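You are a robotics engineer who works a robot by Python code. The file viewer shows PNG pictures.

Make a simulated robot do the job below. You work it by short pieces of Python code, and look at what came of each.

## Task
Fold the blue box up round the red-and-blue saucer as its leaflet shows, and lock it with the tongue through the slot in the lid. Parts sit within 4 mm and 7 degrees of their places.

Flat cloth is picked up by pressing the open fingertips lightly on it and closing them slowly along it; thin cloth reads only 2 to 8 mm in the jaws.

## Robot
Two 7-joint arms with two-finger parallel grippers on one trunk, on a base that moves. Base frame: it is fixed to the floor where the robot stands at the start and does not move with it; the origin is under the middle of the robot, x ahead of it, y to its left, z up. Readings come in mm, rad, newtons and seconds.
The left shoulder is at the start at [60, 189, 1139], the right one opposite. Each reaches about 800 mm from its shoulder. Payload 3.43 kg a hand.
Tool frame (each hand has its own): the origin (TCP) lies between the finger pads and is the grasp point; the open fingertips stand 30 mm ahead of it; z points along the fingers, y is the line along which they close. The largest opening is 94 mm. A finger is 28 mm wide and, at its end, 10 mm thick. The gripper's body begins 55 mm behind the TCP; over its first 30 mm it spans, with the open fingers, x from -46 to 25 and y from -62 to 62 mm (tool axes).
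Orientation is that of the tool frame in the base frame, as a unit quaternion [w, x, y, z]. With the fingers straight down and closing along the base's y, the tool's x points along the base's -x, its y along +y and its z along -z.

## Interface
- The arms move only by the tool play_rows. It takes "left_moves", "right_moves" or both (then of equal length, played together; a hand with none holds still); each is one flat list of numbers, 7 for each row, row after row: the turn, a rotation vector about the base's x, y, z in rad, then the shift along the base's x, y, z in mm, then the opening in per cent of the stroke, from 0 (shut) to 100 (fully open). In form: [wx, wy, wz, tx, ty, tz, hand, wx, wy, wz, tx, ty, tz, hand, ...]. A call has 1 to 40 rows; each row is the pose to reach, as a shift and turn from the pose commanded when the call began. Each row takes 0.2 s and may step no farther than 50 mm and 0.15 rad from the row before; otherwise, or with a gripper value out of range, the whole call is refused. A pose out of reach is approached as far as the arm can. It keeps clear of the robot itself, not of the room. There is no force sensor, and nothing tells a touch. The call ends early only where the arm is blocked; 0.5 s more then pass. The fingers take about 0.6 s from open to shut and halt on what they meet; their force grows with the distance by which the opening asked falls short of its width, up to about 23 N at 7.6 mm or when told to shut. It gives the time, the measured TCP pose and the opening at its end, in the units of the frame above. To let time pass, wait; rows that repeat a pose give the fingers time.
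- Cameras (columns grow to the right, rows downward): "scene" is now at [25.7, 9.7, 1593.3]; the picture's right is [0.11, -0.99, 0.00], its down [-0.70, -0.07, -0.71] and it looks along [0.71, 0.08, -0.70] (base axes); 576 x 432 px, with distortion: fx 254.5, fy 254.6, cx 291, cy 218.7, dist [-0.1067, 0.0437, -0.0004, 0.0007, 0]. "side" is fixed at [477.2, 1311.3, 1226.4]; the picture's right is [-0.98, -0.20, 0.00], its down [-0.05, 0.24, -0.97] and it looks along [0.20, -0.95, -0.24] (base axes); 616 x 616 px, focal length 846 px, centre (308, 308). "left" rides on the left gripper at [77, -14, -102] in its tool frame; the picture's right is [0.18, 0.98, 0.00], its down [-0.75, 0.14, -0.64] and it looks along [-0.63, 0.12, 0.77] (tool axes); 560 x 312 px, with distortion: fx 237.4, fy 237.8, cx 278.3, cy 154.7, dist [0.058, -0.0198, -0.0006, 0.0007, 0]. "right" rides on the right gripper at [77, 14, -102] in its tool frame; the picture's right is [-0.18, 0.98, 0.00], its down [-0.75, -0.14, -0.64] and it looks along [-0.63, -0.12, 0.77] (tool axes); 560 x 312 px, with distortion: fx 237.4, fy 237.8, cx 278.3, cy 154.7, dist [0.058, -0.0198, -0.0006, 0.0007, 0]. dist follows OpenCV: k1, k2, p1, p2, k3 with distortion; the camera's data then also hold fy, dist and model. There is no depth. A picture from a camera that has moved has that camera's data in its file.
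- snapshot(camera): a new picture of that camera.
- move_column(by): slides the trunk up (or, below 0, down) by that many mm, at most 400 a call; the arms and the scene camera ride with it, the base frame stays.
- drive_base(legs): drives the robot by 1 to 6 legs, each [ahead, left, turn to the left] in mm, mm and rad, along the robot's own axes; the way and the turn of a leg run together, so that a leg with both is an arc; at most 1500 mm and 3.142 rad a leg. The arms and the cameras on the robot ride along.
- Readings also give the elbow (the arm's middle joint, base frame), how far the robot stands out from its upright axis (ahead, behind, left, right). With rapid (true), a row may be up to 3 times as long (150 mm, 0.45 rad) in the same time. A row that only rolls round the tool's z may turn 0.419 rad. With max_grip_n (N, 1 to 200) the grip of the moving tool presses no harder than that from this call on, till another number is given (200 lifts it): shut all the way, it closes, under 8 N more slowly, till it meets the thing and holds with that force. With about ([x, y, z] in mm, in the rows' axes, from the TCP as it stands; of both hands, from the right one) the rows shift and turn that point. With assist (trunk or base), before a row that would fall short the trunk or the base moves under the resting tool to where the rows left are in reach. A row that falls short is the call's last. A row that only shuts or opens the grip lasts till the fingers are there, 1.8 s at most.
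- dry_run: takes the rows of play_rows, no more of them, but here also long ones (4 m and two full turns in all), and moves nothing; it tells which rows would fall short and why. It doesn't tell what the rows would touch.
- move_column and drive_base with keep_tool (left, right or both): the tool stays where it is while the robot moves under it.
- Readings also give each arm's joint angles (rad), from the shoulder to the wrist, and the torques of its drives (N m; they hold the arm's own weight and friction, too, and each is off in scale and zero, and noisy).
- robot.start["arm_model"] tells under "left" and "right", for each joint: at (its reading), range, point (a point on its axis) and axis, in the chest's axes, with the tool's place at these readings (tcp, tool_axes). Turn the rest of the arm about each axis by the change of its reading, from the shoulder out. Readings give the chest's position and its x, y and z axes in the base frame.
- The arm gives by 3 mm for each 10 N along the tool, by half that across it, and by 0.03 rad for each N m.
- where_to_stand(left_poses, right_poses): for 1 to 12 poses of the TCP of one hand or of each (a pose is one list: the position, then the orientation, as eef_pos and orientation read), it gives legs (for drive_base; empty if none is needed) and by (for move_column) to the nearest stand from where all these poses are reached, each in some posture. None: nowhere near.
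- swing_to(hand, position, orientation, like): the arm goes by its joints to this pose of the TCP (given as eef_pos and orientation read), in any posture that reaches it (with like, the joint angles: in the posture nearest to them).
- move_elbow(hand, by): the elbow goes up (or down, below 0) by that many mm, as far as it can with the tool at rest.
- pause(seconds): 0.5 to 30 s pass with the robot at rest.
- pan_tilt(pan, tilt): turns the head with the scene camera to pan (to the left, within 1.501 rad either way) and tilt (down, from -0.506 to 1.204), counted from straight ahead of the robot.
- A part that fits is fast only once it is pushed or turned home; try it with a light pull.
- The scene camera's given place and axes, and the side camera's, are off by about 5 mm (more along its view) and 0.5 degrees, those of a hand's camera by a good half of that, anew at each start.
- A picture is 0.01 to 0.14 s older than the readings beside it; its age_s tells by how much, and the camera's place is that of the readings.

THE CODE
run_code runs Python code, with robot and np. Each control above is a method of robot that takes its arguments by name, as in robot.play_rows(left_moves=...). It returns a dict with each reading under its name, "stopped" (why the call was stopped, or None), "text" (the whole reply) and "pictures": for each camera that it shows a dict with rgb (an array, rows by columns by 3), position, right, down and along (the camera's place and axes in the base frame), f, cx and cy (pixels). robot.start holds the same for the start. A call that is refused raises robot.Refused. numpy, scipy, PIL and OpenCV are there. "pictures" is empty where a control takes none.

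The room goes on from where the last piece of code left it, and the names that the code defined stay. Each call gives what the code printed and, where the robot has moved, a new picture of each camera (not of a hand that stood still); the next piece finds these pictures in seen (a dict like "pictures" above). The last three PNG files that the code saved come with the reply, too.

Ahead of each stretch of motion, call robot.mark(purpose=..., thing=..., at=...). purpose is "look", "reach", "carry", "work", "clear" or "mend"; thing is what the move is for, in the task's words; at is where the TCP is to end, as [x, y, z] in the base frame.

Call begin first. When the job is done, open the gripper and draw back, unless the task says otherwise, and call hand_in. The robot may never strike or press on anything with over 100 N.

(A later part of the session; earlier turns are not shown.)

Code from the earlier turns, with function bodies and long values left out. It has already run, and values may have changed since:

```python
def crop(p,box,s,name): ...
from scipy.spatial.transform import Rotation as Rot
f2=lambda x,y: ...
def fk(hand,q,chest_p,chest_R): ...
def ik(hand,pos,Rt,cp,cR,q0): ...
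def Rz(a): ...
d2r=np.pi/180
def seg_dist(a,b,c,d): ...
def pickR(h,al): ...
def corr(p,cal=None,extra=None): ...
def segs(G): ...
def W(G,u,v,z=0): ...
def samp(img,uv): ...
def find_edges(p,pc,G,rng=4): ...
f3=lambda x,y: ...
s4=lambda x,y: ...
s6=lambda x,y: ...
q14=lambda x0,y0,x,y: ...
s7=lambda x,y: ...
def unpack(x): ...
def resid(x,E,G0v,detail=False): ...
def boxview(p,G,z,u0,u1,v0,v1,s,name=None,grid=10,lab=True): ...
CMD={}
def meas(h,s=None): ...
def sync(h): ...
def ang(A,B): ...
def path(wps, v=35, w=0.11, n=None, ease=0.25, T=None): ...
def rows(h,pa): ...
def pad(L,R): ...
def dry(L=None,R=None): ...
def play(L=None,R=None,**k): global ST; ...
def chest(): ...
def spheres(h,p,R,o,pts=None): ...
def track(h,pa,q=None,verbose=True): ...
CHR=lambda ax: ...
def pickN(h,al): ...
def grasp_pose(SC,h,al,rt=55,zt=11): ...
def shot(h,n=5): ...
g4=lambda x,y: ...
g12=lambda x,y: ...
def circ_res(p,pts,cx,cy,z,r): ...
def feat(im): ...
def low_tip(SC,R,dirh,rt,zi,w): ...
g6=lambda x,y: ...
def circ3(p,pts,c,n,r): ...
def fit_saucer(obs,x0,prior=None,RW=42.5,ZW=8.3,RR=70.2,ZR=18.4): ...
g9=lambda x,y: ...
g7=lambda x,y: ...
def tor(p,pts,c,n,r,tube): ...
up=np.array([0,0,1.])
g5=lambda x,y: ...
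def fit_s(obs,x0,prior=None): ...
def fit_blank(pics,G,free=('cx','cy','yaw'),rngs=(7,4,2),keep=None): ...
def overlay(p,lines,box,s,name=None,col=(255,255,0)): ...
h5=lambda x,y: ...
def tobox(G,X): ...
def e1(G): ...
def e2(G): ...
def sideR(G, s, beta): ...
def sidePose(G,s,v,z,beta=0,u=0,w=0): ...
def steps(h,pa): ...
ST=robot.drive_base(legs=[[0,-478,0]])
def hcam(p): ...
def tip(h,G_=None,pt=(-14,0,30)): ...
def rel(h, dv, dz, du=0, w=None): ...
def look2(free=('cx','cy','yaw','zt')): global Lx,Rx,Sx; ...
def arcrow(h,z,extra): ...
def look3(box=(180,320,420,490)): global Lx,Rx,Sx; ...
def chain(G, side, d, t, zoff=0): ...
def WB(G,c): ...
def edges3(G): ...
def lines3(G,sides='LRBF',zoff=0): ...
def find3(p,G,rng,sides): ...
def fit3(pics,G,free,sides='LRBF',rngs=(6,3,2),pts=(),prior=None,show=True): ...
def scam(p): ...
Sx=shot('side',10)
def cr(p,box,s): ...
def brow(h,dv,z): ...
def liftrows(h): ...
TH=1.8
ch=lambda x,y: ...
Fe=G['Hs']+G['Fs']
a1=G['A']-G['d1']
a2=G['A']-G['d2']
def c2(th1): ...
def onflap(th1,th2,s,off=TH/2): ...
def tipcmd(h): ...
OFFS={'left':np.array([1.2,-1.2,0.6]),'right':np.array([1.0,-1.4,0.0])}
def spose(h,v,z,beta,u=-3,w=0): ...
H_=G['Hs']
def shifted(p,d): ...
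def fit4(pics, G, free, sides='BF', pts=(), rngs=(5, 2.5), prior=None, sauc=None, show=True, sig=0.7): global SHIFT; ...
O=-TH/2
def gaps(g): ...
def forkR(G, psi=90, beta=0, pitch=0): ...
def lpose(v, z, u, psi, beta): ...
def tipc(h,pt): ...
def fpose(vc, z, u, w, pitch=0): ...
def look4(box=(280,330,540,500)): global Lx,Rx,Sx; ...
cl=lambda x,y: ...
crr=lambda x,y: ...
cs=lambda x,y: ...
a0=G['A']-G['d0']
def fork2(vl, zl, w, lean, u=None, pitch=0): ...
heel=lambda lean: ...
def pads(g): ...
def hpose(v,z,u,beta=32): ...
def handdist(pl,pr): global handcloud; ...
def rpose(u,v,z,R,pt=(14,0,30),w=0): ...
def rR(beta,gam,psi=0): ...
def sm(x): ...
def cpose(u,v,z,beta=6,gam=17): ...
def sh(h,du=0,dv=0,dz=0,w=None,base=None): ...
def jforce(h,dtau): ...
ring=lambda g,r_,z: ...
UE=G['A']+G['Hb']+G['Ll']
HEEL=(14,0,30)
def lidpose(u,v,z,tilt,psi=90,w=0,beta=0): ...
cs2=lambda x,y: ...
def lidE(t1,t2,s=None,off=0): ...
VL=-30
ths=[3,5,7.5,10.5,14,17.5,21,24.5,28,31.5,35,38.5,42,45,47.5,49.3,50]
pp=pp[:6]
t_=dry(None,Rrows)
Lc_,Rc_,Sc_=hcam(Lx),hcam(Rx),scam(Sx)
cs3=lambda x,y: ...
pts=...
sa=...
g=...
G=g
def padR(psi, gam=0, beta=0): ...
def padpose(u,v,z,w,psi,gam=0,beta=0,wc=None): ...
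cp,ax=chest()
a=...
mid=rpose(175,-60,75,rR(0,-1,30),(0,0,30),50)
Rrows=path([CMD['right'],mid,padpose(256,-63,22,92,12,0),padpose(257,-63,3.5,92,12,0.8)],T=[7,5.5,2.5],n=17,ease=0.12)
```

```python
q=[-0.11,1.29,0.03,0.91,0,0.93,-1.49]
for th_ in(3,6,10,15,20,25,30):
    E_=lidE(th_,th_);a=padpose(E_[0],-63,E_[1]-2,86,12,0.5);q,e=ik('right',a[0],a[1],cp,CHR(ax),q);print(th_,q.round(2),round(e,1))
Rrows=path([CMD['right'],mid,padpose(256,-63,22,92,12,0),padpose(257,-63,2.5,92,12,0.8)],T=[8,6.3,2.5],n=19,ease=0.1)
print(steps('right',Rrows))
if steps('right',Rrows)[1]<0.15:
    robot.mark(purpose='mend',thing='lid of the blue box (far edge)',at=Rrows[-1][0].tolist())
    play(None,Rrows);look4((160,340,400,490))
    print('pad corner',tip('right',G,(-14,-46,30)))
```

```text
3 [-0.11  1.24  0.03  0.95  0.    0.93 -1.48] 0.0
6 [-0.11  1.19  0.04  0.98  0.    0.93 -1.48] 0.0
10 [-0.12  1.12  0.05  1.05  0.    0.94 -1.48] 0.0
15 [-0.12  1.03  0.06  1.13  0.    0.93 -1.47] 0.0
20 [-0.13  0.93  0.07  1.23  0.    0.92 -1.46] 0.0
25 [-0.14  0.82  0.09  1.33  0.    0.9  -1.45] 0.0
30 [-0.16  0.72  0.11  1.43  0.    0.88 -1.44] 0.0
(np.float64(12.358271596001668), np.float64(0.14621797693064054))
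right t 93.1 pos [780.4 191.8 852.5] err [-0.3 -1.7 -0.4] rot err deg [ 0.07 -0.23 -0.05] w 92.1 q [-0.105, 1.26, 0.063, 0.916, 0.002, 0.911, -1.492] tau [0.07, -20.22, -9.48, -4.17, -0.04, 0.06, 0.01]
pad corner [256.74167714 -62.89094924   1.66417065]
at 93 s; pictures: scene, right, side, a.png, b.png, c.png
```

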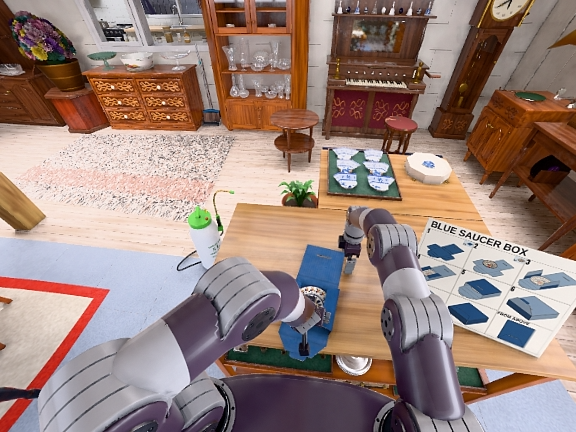

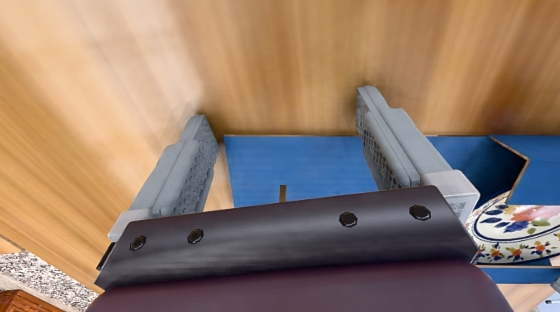

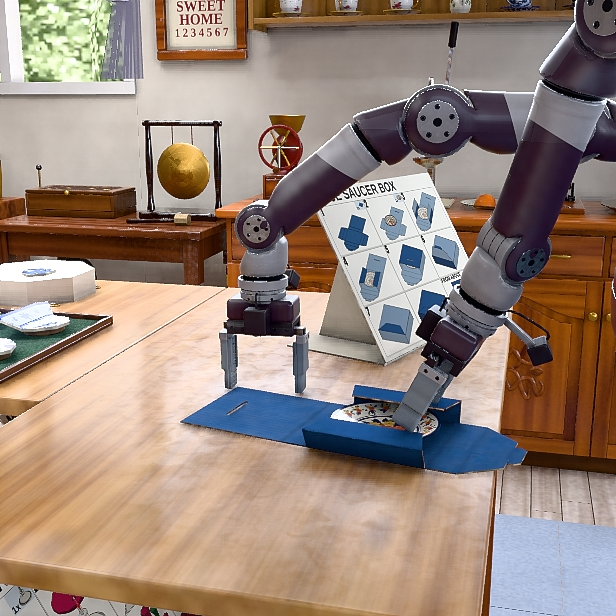

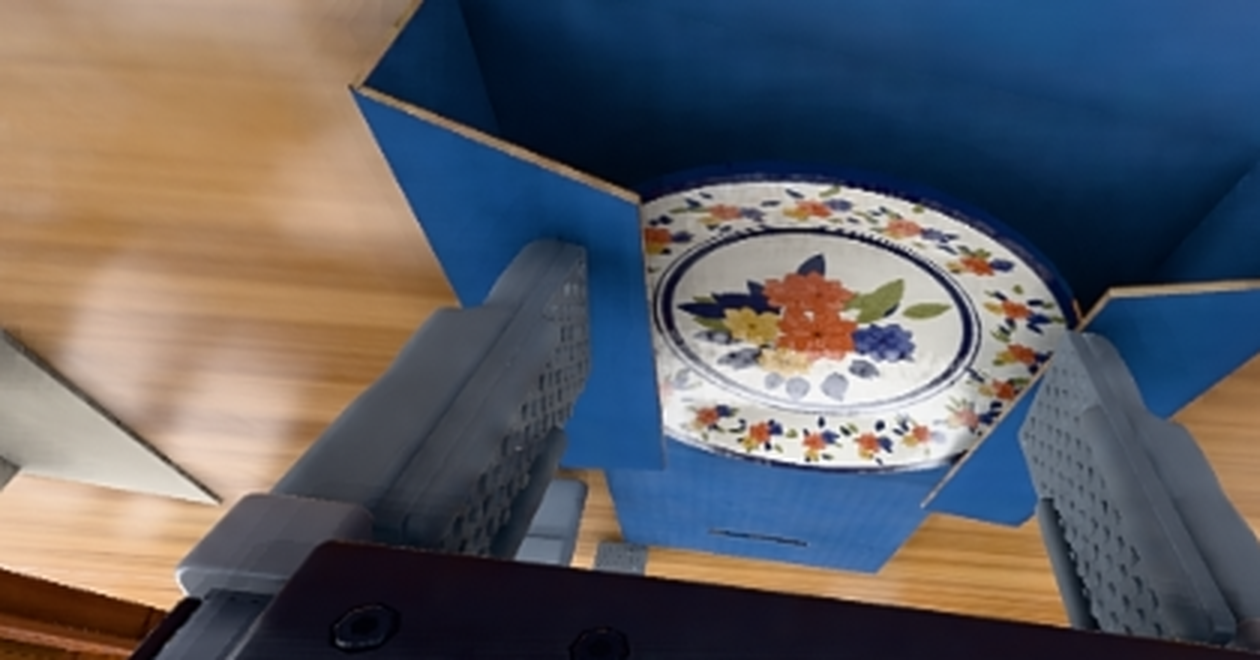

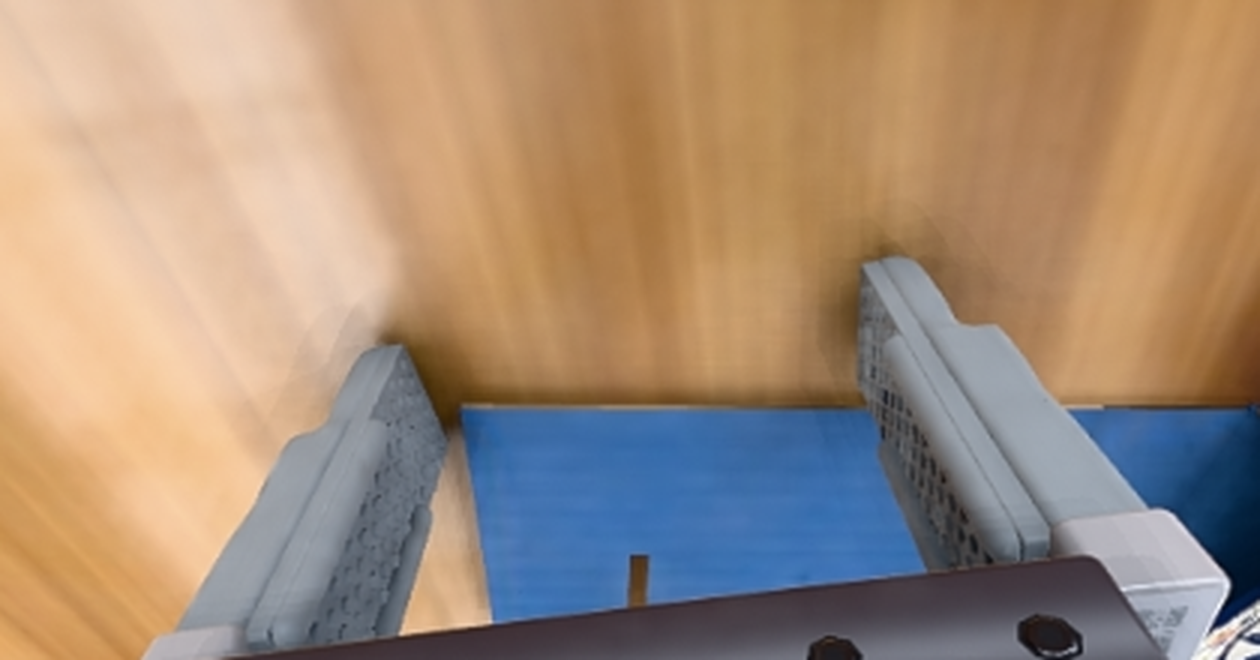

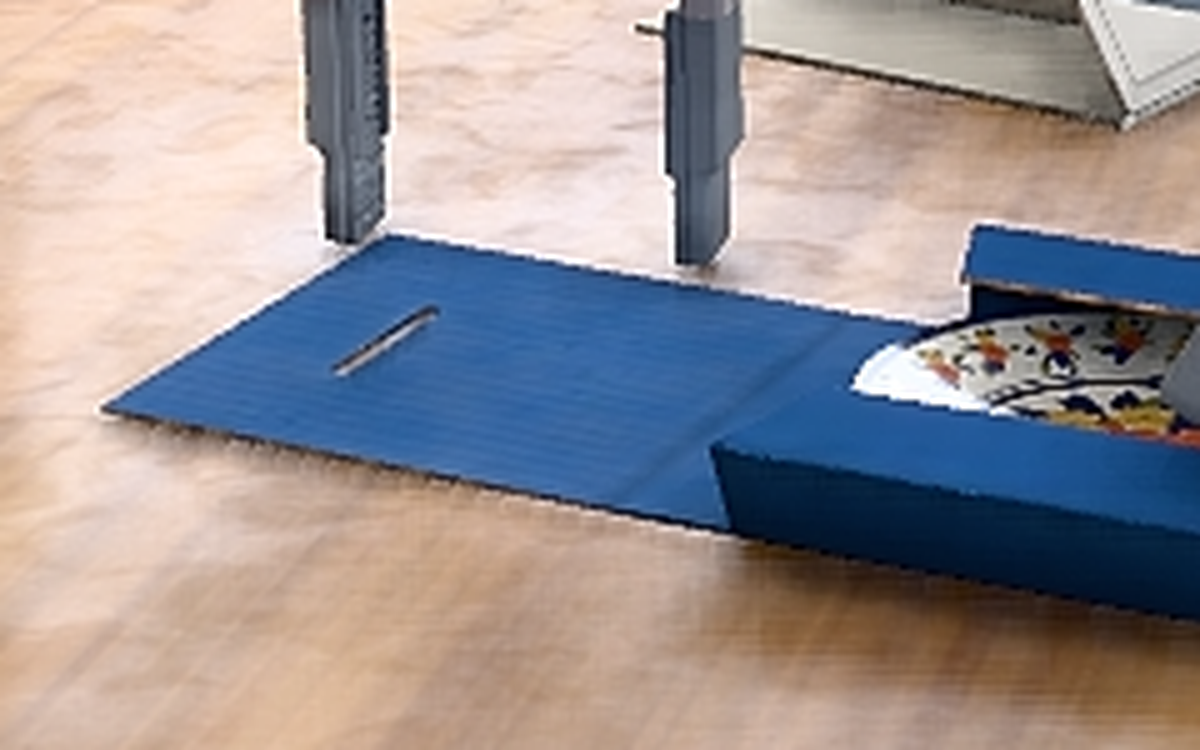

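```python
Lc_,Rc_,Sc_=hcam(Lx),hcam(Rx),scam(Sx)
LE=G['Hb']+G['Ll']
pts=[(Rc_,'B',(LE,-G['Wb'],TH/2),crr(461.5,408)),(Rc_,'B',(139.6,-27,TH/2),crr(630,555)),(Rc_,'B',(132.6,-27,TH/2),crr(650,555)),(Rc_,'R',(H_,a1),(527,160)),(Rc_,'R',(0,a0),(488.5,136))]
g=fit4([Rc_,Sc_],G,['B1','B2','cx','cy','yaw'],pts=pts,rngs=(3,2.5),sig=1.2,prior={'B1':1,'B2':3,'cx':.3,'cy':.3,'yaw':0.001})
print('edge',np.round(chain(g,'B',178.2,0),1),'corner',tip('right',g,(-14,-46,30))+tobox(g,W(g,0,0)+SHIFT['right']),'cmd',tipc('right',(-14,-46,30)))
p_,R_,_=meas('right');F_=lambda L:[p_+SHIFT['right']+R_@np.array(a,float) for a in L]
fl=[F_([(-14,-46,0),(-14,-46,30),(-14,-54.5,30),(-14,-54.5,0)]),F_([(-14,-46,30),(14,-46,30),(14,-46,0)]),F_([(-14,46,0),(-14,46,30),(-14,54.5,30),(-14,54.5,0)])]
overlay(Sc_,lines3(g)+fl,(210,365,320,410),12,'a.png');overlay(shifted(Rc_,SHIFT['right']),lines3(g)+fl,(170,90,310,210),7,'b.png')
```

```text
B1=-0.0±0.6 B2=0.8±0.7 cx=590.3±0.3 cy=323.9±0.3 yaw=-0.2243±0.001 [44, 124] rms 0.34 shifts [-0.7 -0.9  1.1 -0.1 -0.   0.1]
point residuals [(-0.5, 1.2), (-1.0, 0.5), (1.0, 0.5), (0.7, 1.1), (-1.4, 0.3)]
edge [253.1   0.    2.9] corner [256.06933988 -64.38160729   2.78901237] cmd [256.5 -61.2   1.9]
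at 93 s; pictures: a.png, b.png
```

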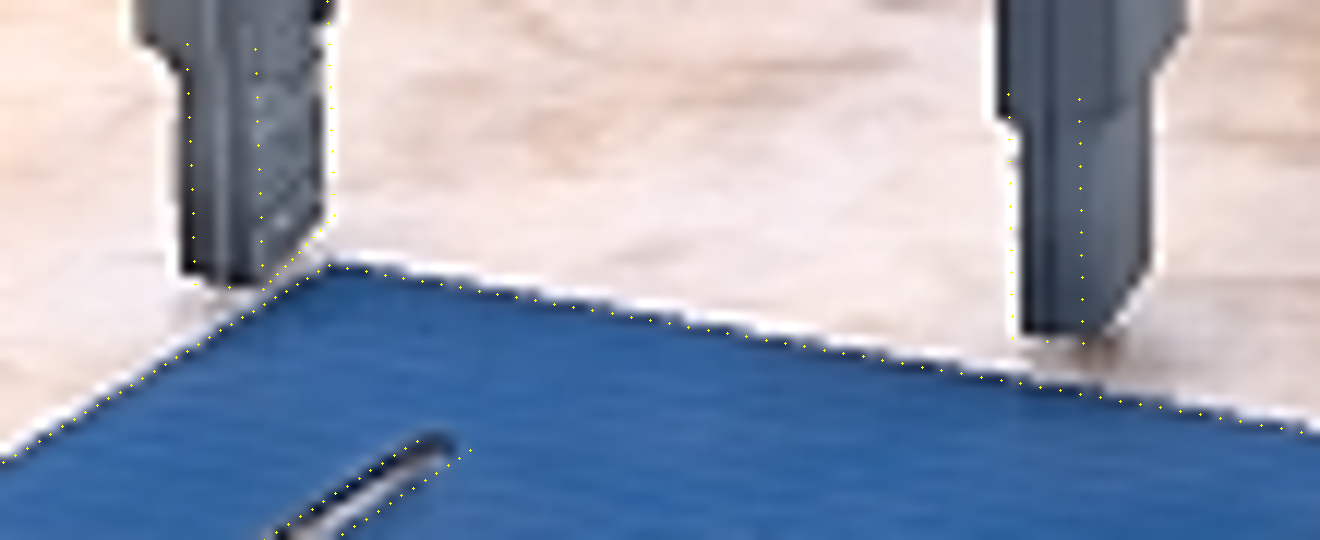

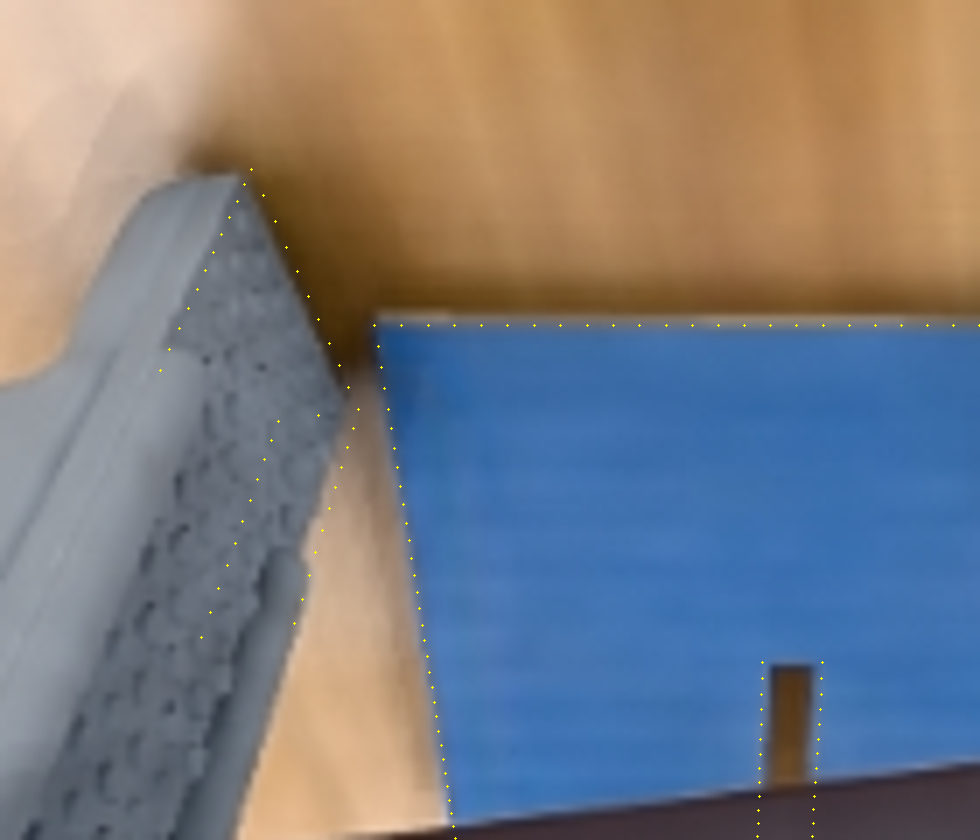

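```python
a=sh('right',du=-1.0,dz=-2.1)
Rrows=[a,(a[0],a[1],78)]
robot.mark(purpose='mend',thing='lid of the blue box (far edge)',at=a[0].tolist())
play(None,Rrows,max_grip_n=1.0);look4((160,340,400,490))
print('pad corner',tip('right',G,(-14,-meas('right')[2]/2,30)))
crop(Rx,(170,90,310,210),7,'b.png')
```

```text
right t 98.4 pos [779.2 192.4 850.5] err [-0.5 -1.3 -0.3] rot err deg [ 0.07 -0.23 -0.21] w 82.9 q [-0.106, 1.262, 0.065, 0.916, 0.002, 0.909, -1.489] tau [-0.34, -19.17, -9.09, -3.9, 0.1, 0.44, -0.07]
pad corner [251.04957708 -63.62291645  -0.29099839]
at 98 s; pictures: scene, right, side, a.png, c.png, b.png
```

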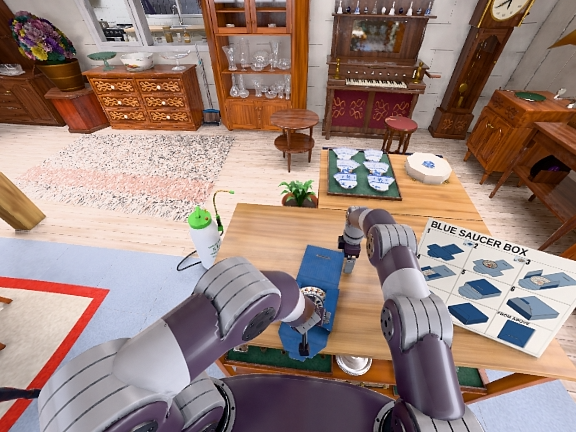

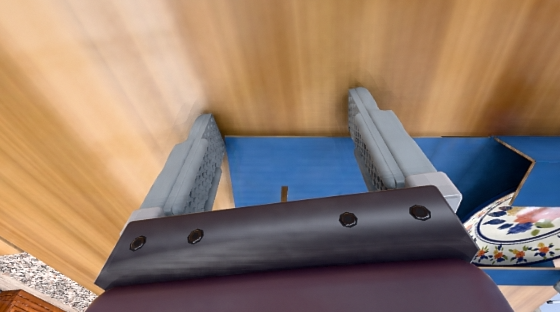

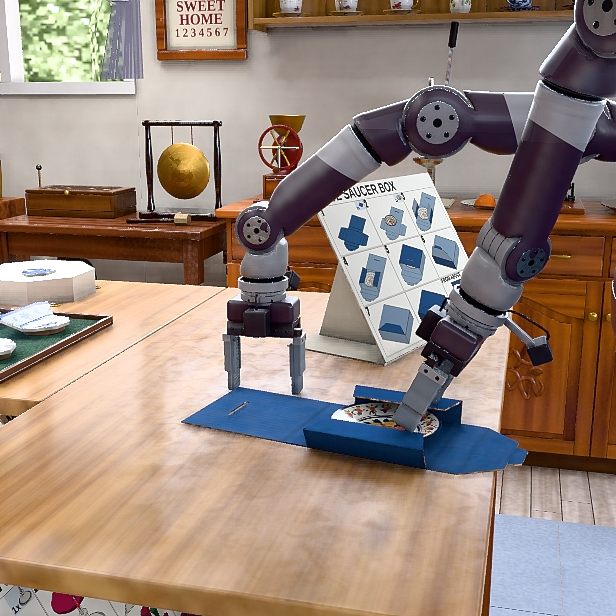

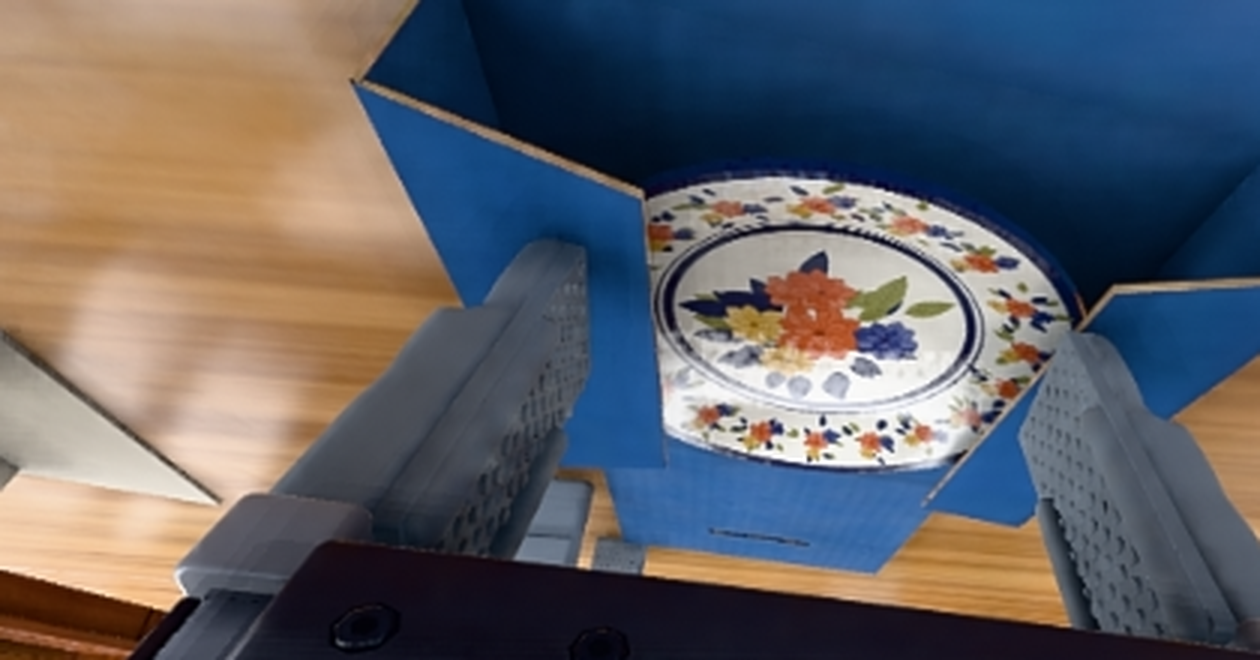

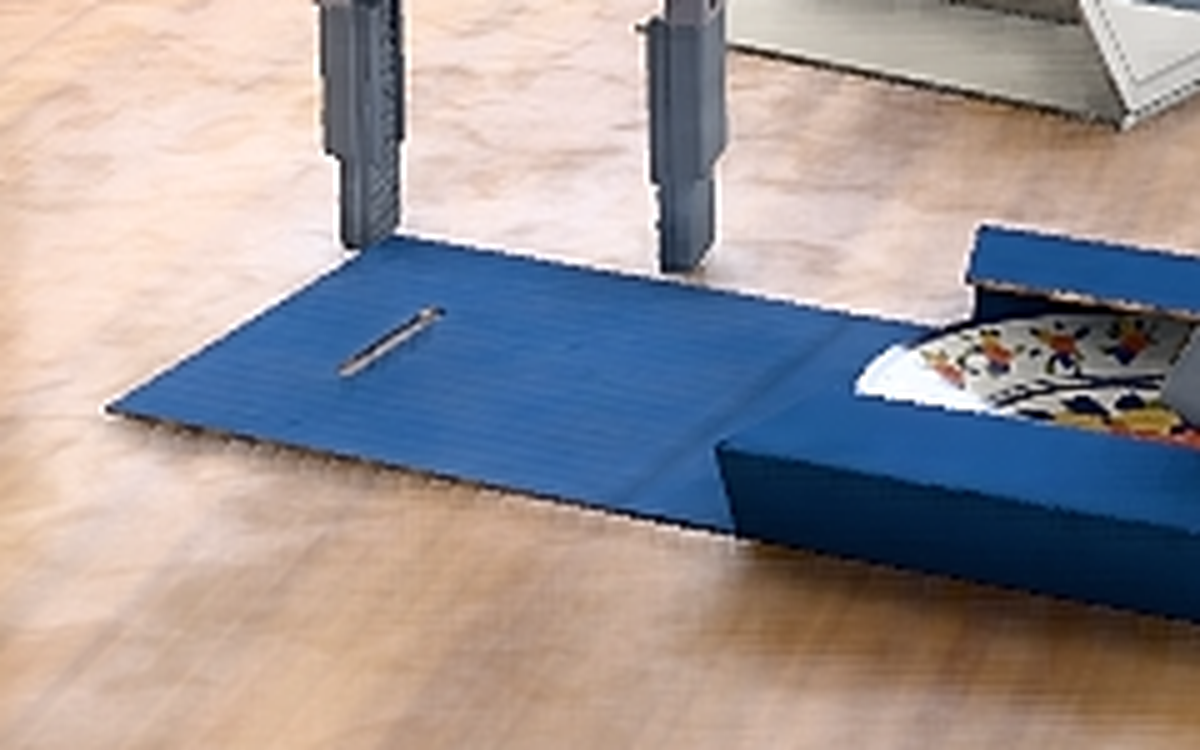

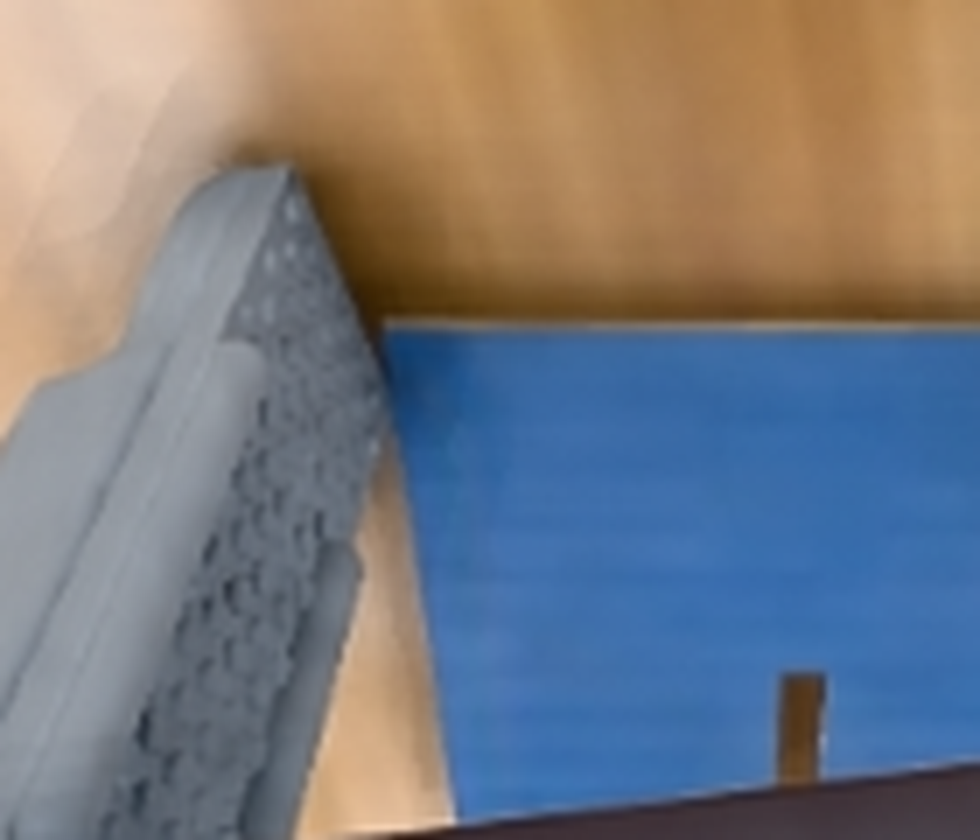

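```python
G=dict(G);sft=-1.6*e1(G);G['cx']+=sft[0];G['cy']+=sft[1]
base=CMD['right'];E0=lidE(0.3,0.3)
def at_th(th_,ex,dd=0,w=72):
    E_=lidE(th_,th_);return sh('right',du=E_[0]-E0[0]-ex,dz=E_[1]-E0[1]-dd,w=w,base=base)
Rrows=[at_th(t_,ex) for t_,ex in((0.7,0.5),(1.4,1.0),(2.4,1.5),(3.7,2.0),(5.3,2.5),(7.2,2.9),(9.4,3.2),(11.7,3.5),(13.9,3.7),(15.7,3.8),(16.5,3.8))]
print(steps('right',Rrows))
robot.mark(purpose='work',thing='back wall and lid of the blue box',at=Rrows[-1][0].tolist())
play(None,Rrows);look4((160,270,480,490))
print('pad corner',tip('right',G,(-14,-meas('right')[2]/2,30)))
```

```text
(np.float64(13.091890098028065), np.float64(0.0))
right t 101.0 pos [750.6 198.5 938. ] err [-1.2 -1.6  0.2] rot err deg [ 0.07 -0.07 -0.21] w 72.0 q [-0.122, 0.956, 0.112, 1.168, 0.003, 0.916, -1.473] tau [0.21, -17.94, -9.72, -4.73, -0.01, 0.19, -0.04]
pad corner [217.99099757 -65.20587472  87.16178057]
at 101 s; pictures: scene, right, side, a.png, b.png, c.png
```

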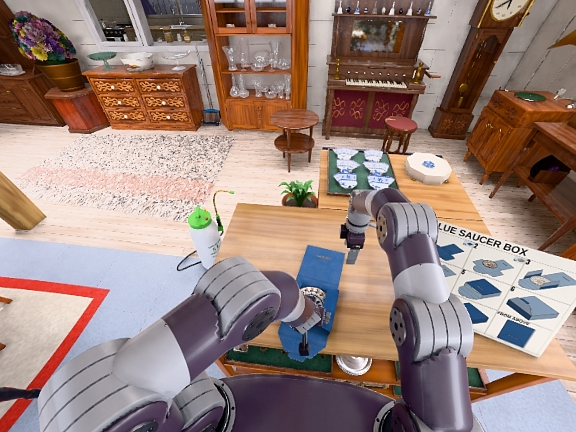

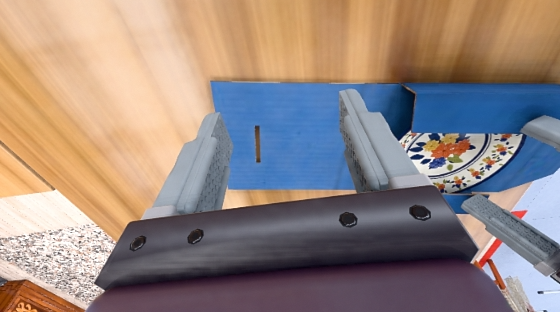

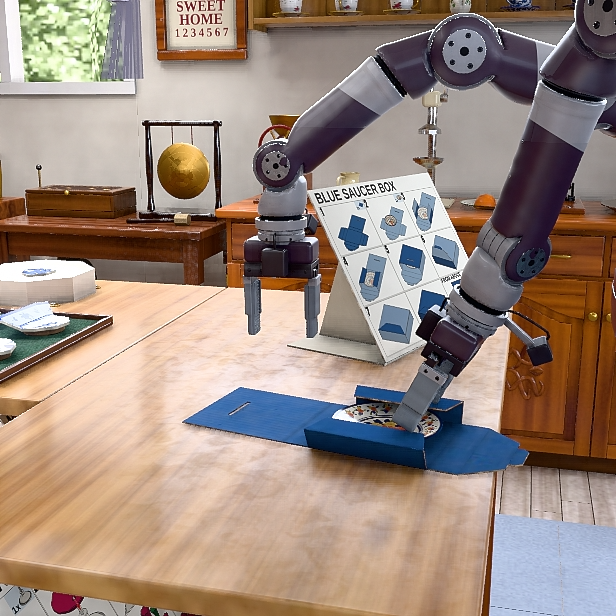

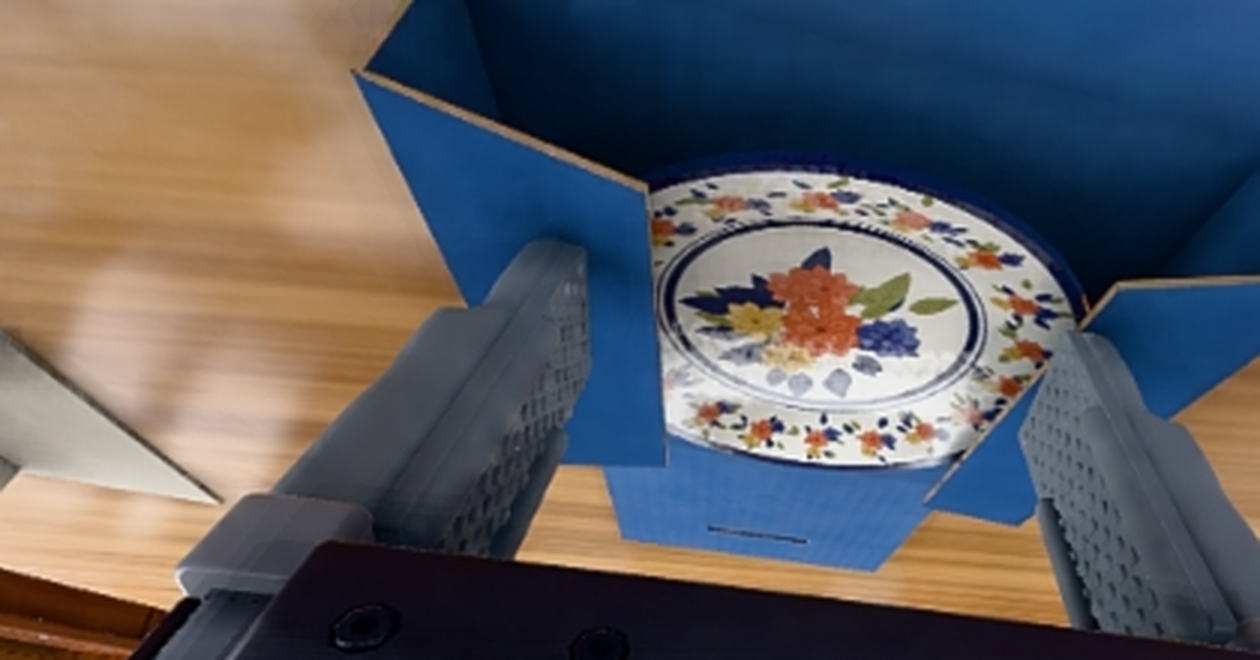

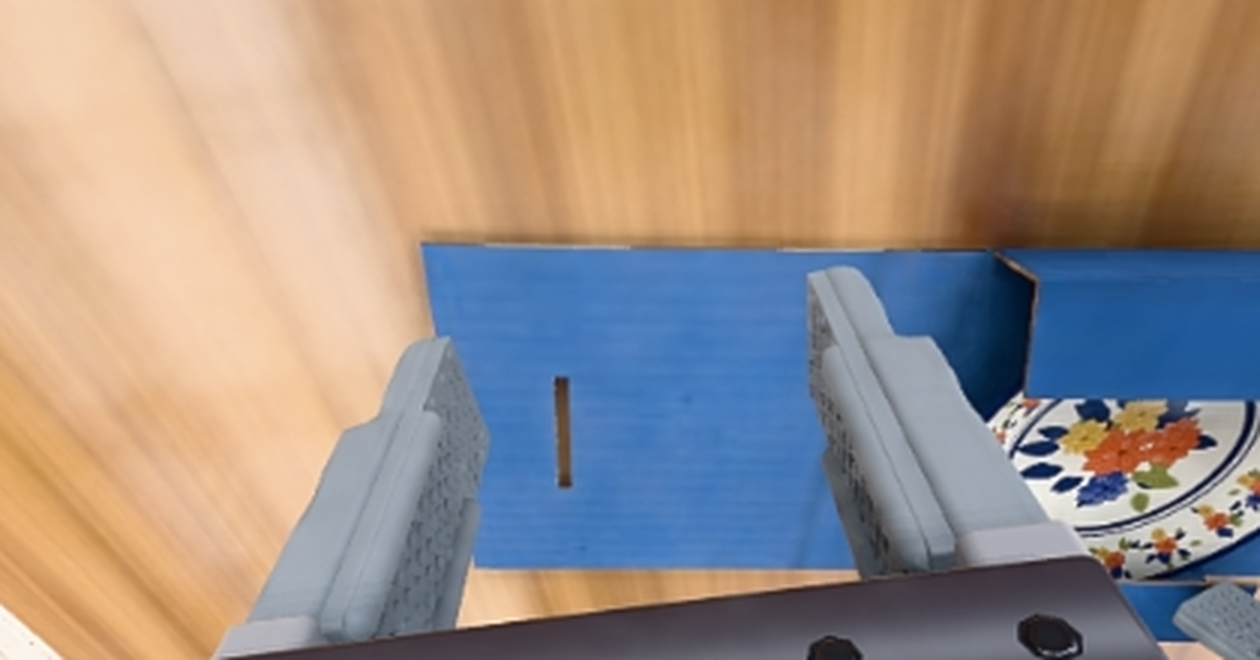

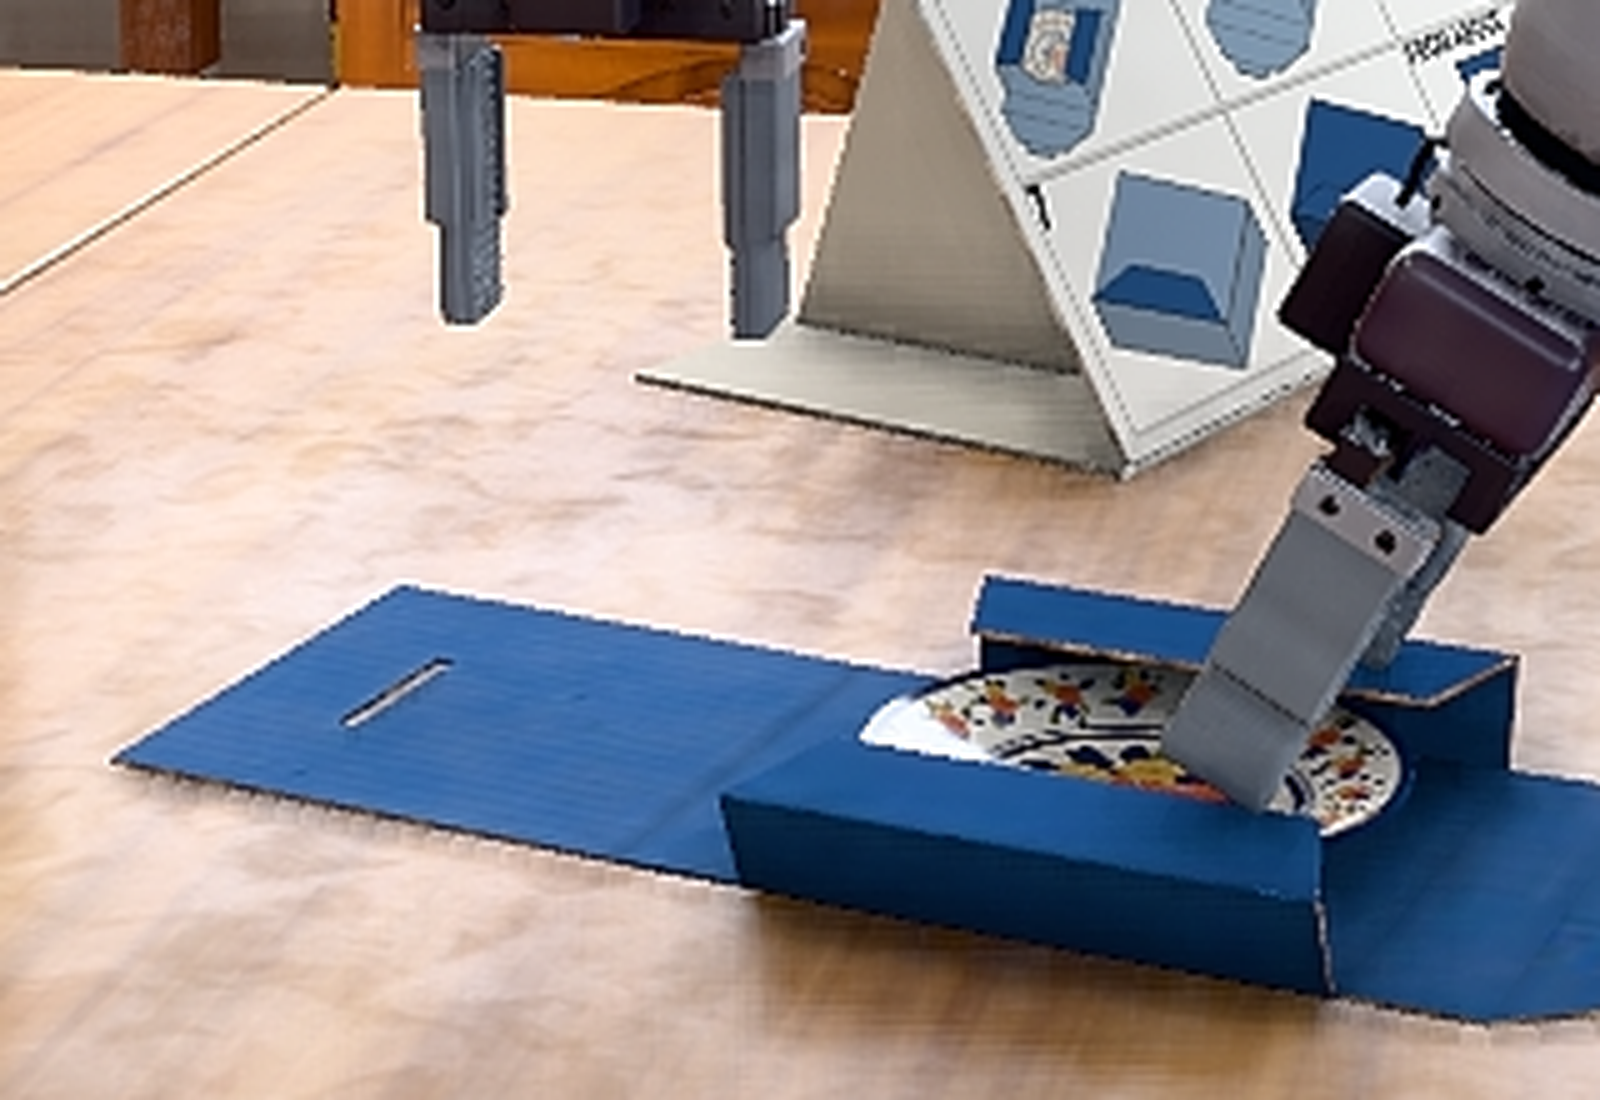

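```python
Lc_,Rc_,Sc_=hcam(Lx),hcam(Rx),scam(Sx)
cs4=lambda x,y:(160+x/5-.5,270+y/5-.5)
pts=[(Lc_,'R',(Fe,-a2),cl(648,189)),(Lc_,'R',(H_,-a1),cl(356,70)),(Lc_,'L',(Fe,-a2),cl(1116,285)),(Lc_,'L',(H_,a1,O),cl(1020,526)),(Lc_,'R',(Fe,a2,O),cl(666,466)),
(Rc_,'R',(Fe,a2,O),crr(1025,398)),(Rc_,'R',(H_,a1),crr(1035,279)),(Rc_,'B',(LE,-G['Wb'],TH/2),crr(421,242)),
(Sc_,'L',(H_,a1,O),cs4(720,798)),(Sc_,'L',(H_,-a1),cs4(1319,901)),(Sc_,'R',(Fe,a2),cs4(973,627)),(Sc_,'R',(H_,a1,O),cs4(986,576)),(Sc_,'R',(H_,-a1),cs4(1517,658))]
sa=[(Lc_,np.array([cl(*a) for a in[(655,170),(720,155),(820,151),(900,166),(990,202),(1055,254),(1083,300),(680,440),(780,464),(860,471),(930,470)]]))]
g=fit4([Lc_,Rc_,Sc_],G,['cx','cy','yaw','L1','L2','R1','R2','B1','B2'],pts=pts,sauc=sa,rngs=(5,3,2.5),sig=1.0,prior={'B1':1,'B2':3})
print('moved',tobox(G,W(g,0,0,0)).round(1),(g['yaw']-G['yaw'])/d2r,'edge',np.round(chain(g,'B',178.2,0),1));pads(g)
print('flap edges',np.round(chain(g,'L',Fe,0,O),1),np.round(chain(g,'R',Fe,0,O),1))
# slot from this picture
Rs_=shifted(Rc_,SHIFT['right']);im=boxview(Rs_,g,3.3,195,225,-35,35,14,'a.png',grid=5)
cp,ax=chest();q=np.array(ST['left_joint angles']);w0=CMD['left'][2];P0=tipc('left',(14,w0/2,30))
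def pitchL(dp,du=0,dz=0,base=None):
    p,R,o=base or CMD['left'];c_=p+R@np.array([14,0,30.]);R2=Rot.from_rotvec(-R[:,1]*dp*d2r).as_matrix()@R
    return (c_+du*e1(G)+dz*up-R2@np.array([14,0,30.]),R2,o)
for dp in(4,8,13,18,23):
    a=pitchL(dp);q,e=ik('left',a[0],a[1],cp,CHR(ax),q);print(dp,np.degrees(np.arccos(-a[1][2,2])).round(),q.round(2),round(e,1))
```

```text
cx=587.7±0.4 cy=325.2±0.6 yaw=-0.2339±0.001 L1=66.4±0.8 L2=111.5±1.0 R1=82.1±0.7 R2=99.2±0.9 B1=-0.3±0.5 B2=1.0±0.7 su=0.2±0.4 sv=-1.1±0.5 [77, 85, 132] rms 0.29 shifts [ 0.1  0.5 -0.1  0.6 -0.3 -0.1 -0.  -0.   0.1]
point residuals [(-0.4, 0.2), (-0.8, 0.6), (0.2, -0.0), (-0.1, -0.5), (0.7, 0.1), (-0.3, 0.5), (0.8, 0.9), (-0.7, 1.1), (0.0, -0.3), (-0.4, -0.4), (-0.3, 1.0), (0.4, 0.1), (0.0, -0.4)]
moved [-1.1  0.9  0. ] -0.47631741980635967 edge [253.1   0.    2.5]
pads [-46.4  43.5  30.5] [-44.2 -50.   30.6]
flap edges [ 0.  46.8 30.8] [  0.  -38.8  30.6]
4 31.0 [-0.72 -0.27  1.64  1.38 -1.85  0.28  2.35] 0.0
8 35.0 [-0.75 -0.28  1.66  1.41 -2.08  0.37  2.6 ] 0.0
13 40.0 [-0.79 -0.25  1.66  1.46 -2.24  0.5   2.81] 0.0
18 45.0 [-0.83 -0.21  1.66  1.49 -2.32  0.64  2.94] 0.0
23 50.0 [-0.88 -0.15  1.66  1.5  -2.33  0.77  3.  ] 2.5
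at 101 s; pictures: a.png
```

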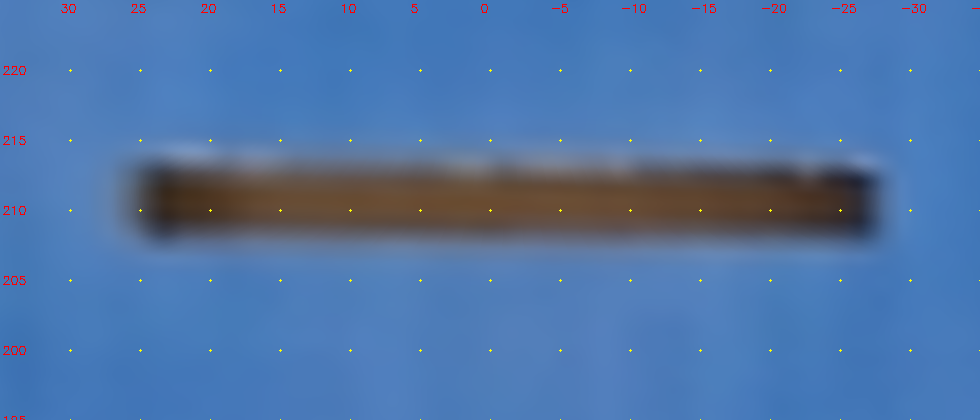

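```python
G=g;OFFS['right']=np.array([0.3,-1.8,0.6])
WP=88
def arc146(h): return G['Ll']-np.sqrt(G['Ll']**2-h**2)
pre=path([CMD['right'],padpose(247,-62,55,WP,12,0.8),padpose(258.5,-62,16,WP,12,0.8),padpose(258.5,-62,0.6,WP,12,0.8)],T=[2.2,2.2,2.0],n=8,ease=0.15)
prof=[(-2.6,0.1),(0.6,0.1),(3.0,1.5),(5.5,6),(8.2,14),(10.8,24),(13.2,35),(15.2,46),(16.5,57),(17.2,67),(17.4,74)]
Rrows=pre+[padpose(UE-e-arc146(z+2),-62,z,WP,12,0.8) for e,z in prof]
t_=dry(None,Rrows);print(t_,steps('right',Rrows))
if 'every row is in reach' in t_:
    robot.mark(purpose='mend',thing='back wall and lid of the blue box',at=Rrows[-1][0].tolist())
    play(None,Rrows,max_grip_n=200);look4((160,270,480,490))
    print('pad corner',tip('right',G,(-14,-meas('right')[2]/2,30)))
```

```text
every row is in reach (np.float64(18.305610576584453), np.float64(0.003965516775009327))
right t 105.1 pos [738.3 202.4 924.1] err [ 0.2 -1.7 -0.3] rot err deg [ 0.23 -0.24 -0.22] w 88.6 q [-0.131, 0.916, 0.166, 1.222, 0.003, 0.846, -1.452] tau [-0.89, -16.27, -8.36, -3.19, 0.18, 0.81, -0.08]
pad corner [215.1295655  -61.79327406  73.31800071]
at 105 s; pictures: scene, right, side, a.png, b.png, c.png
```

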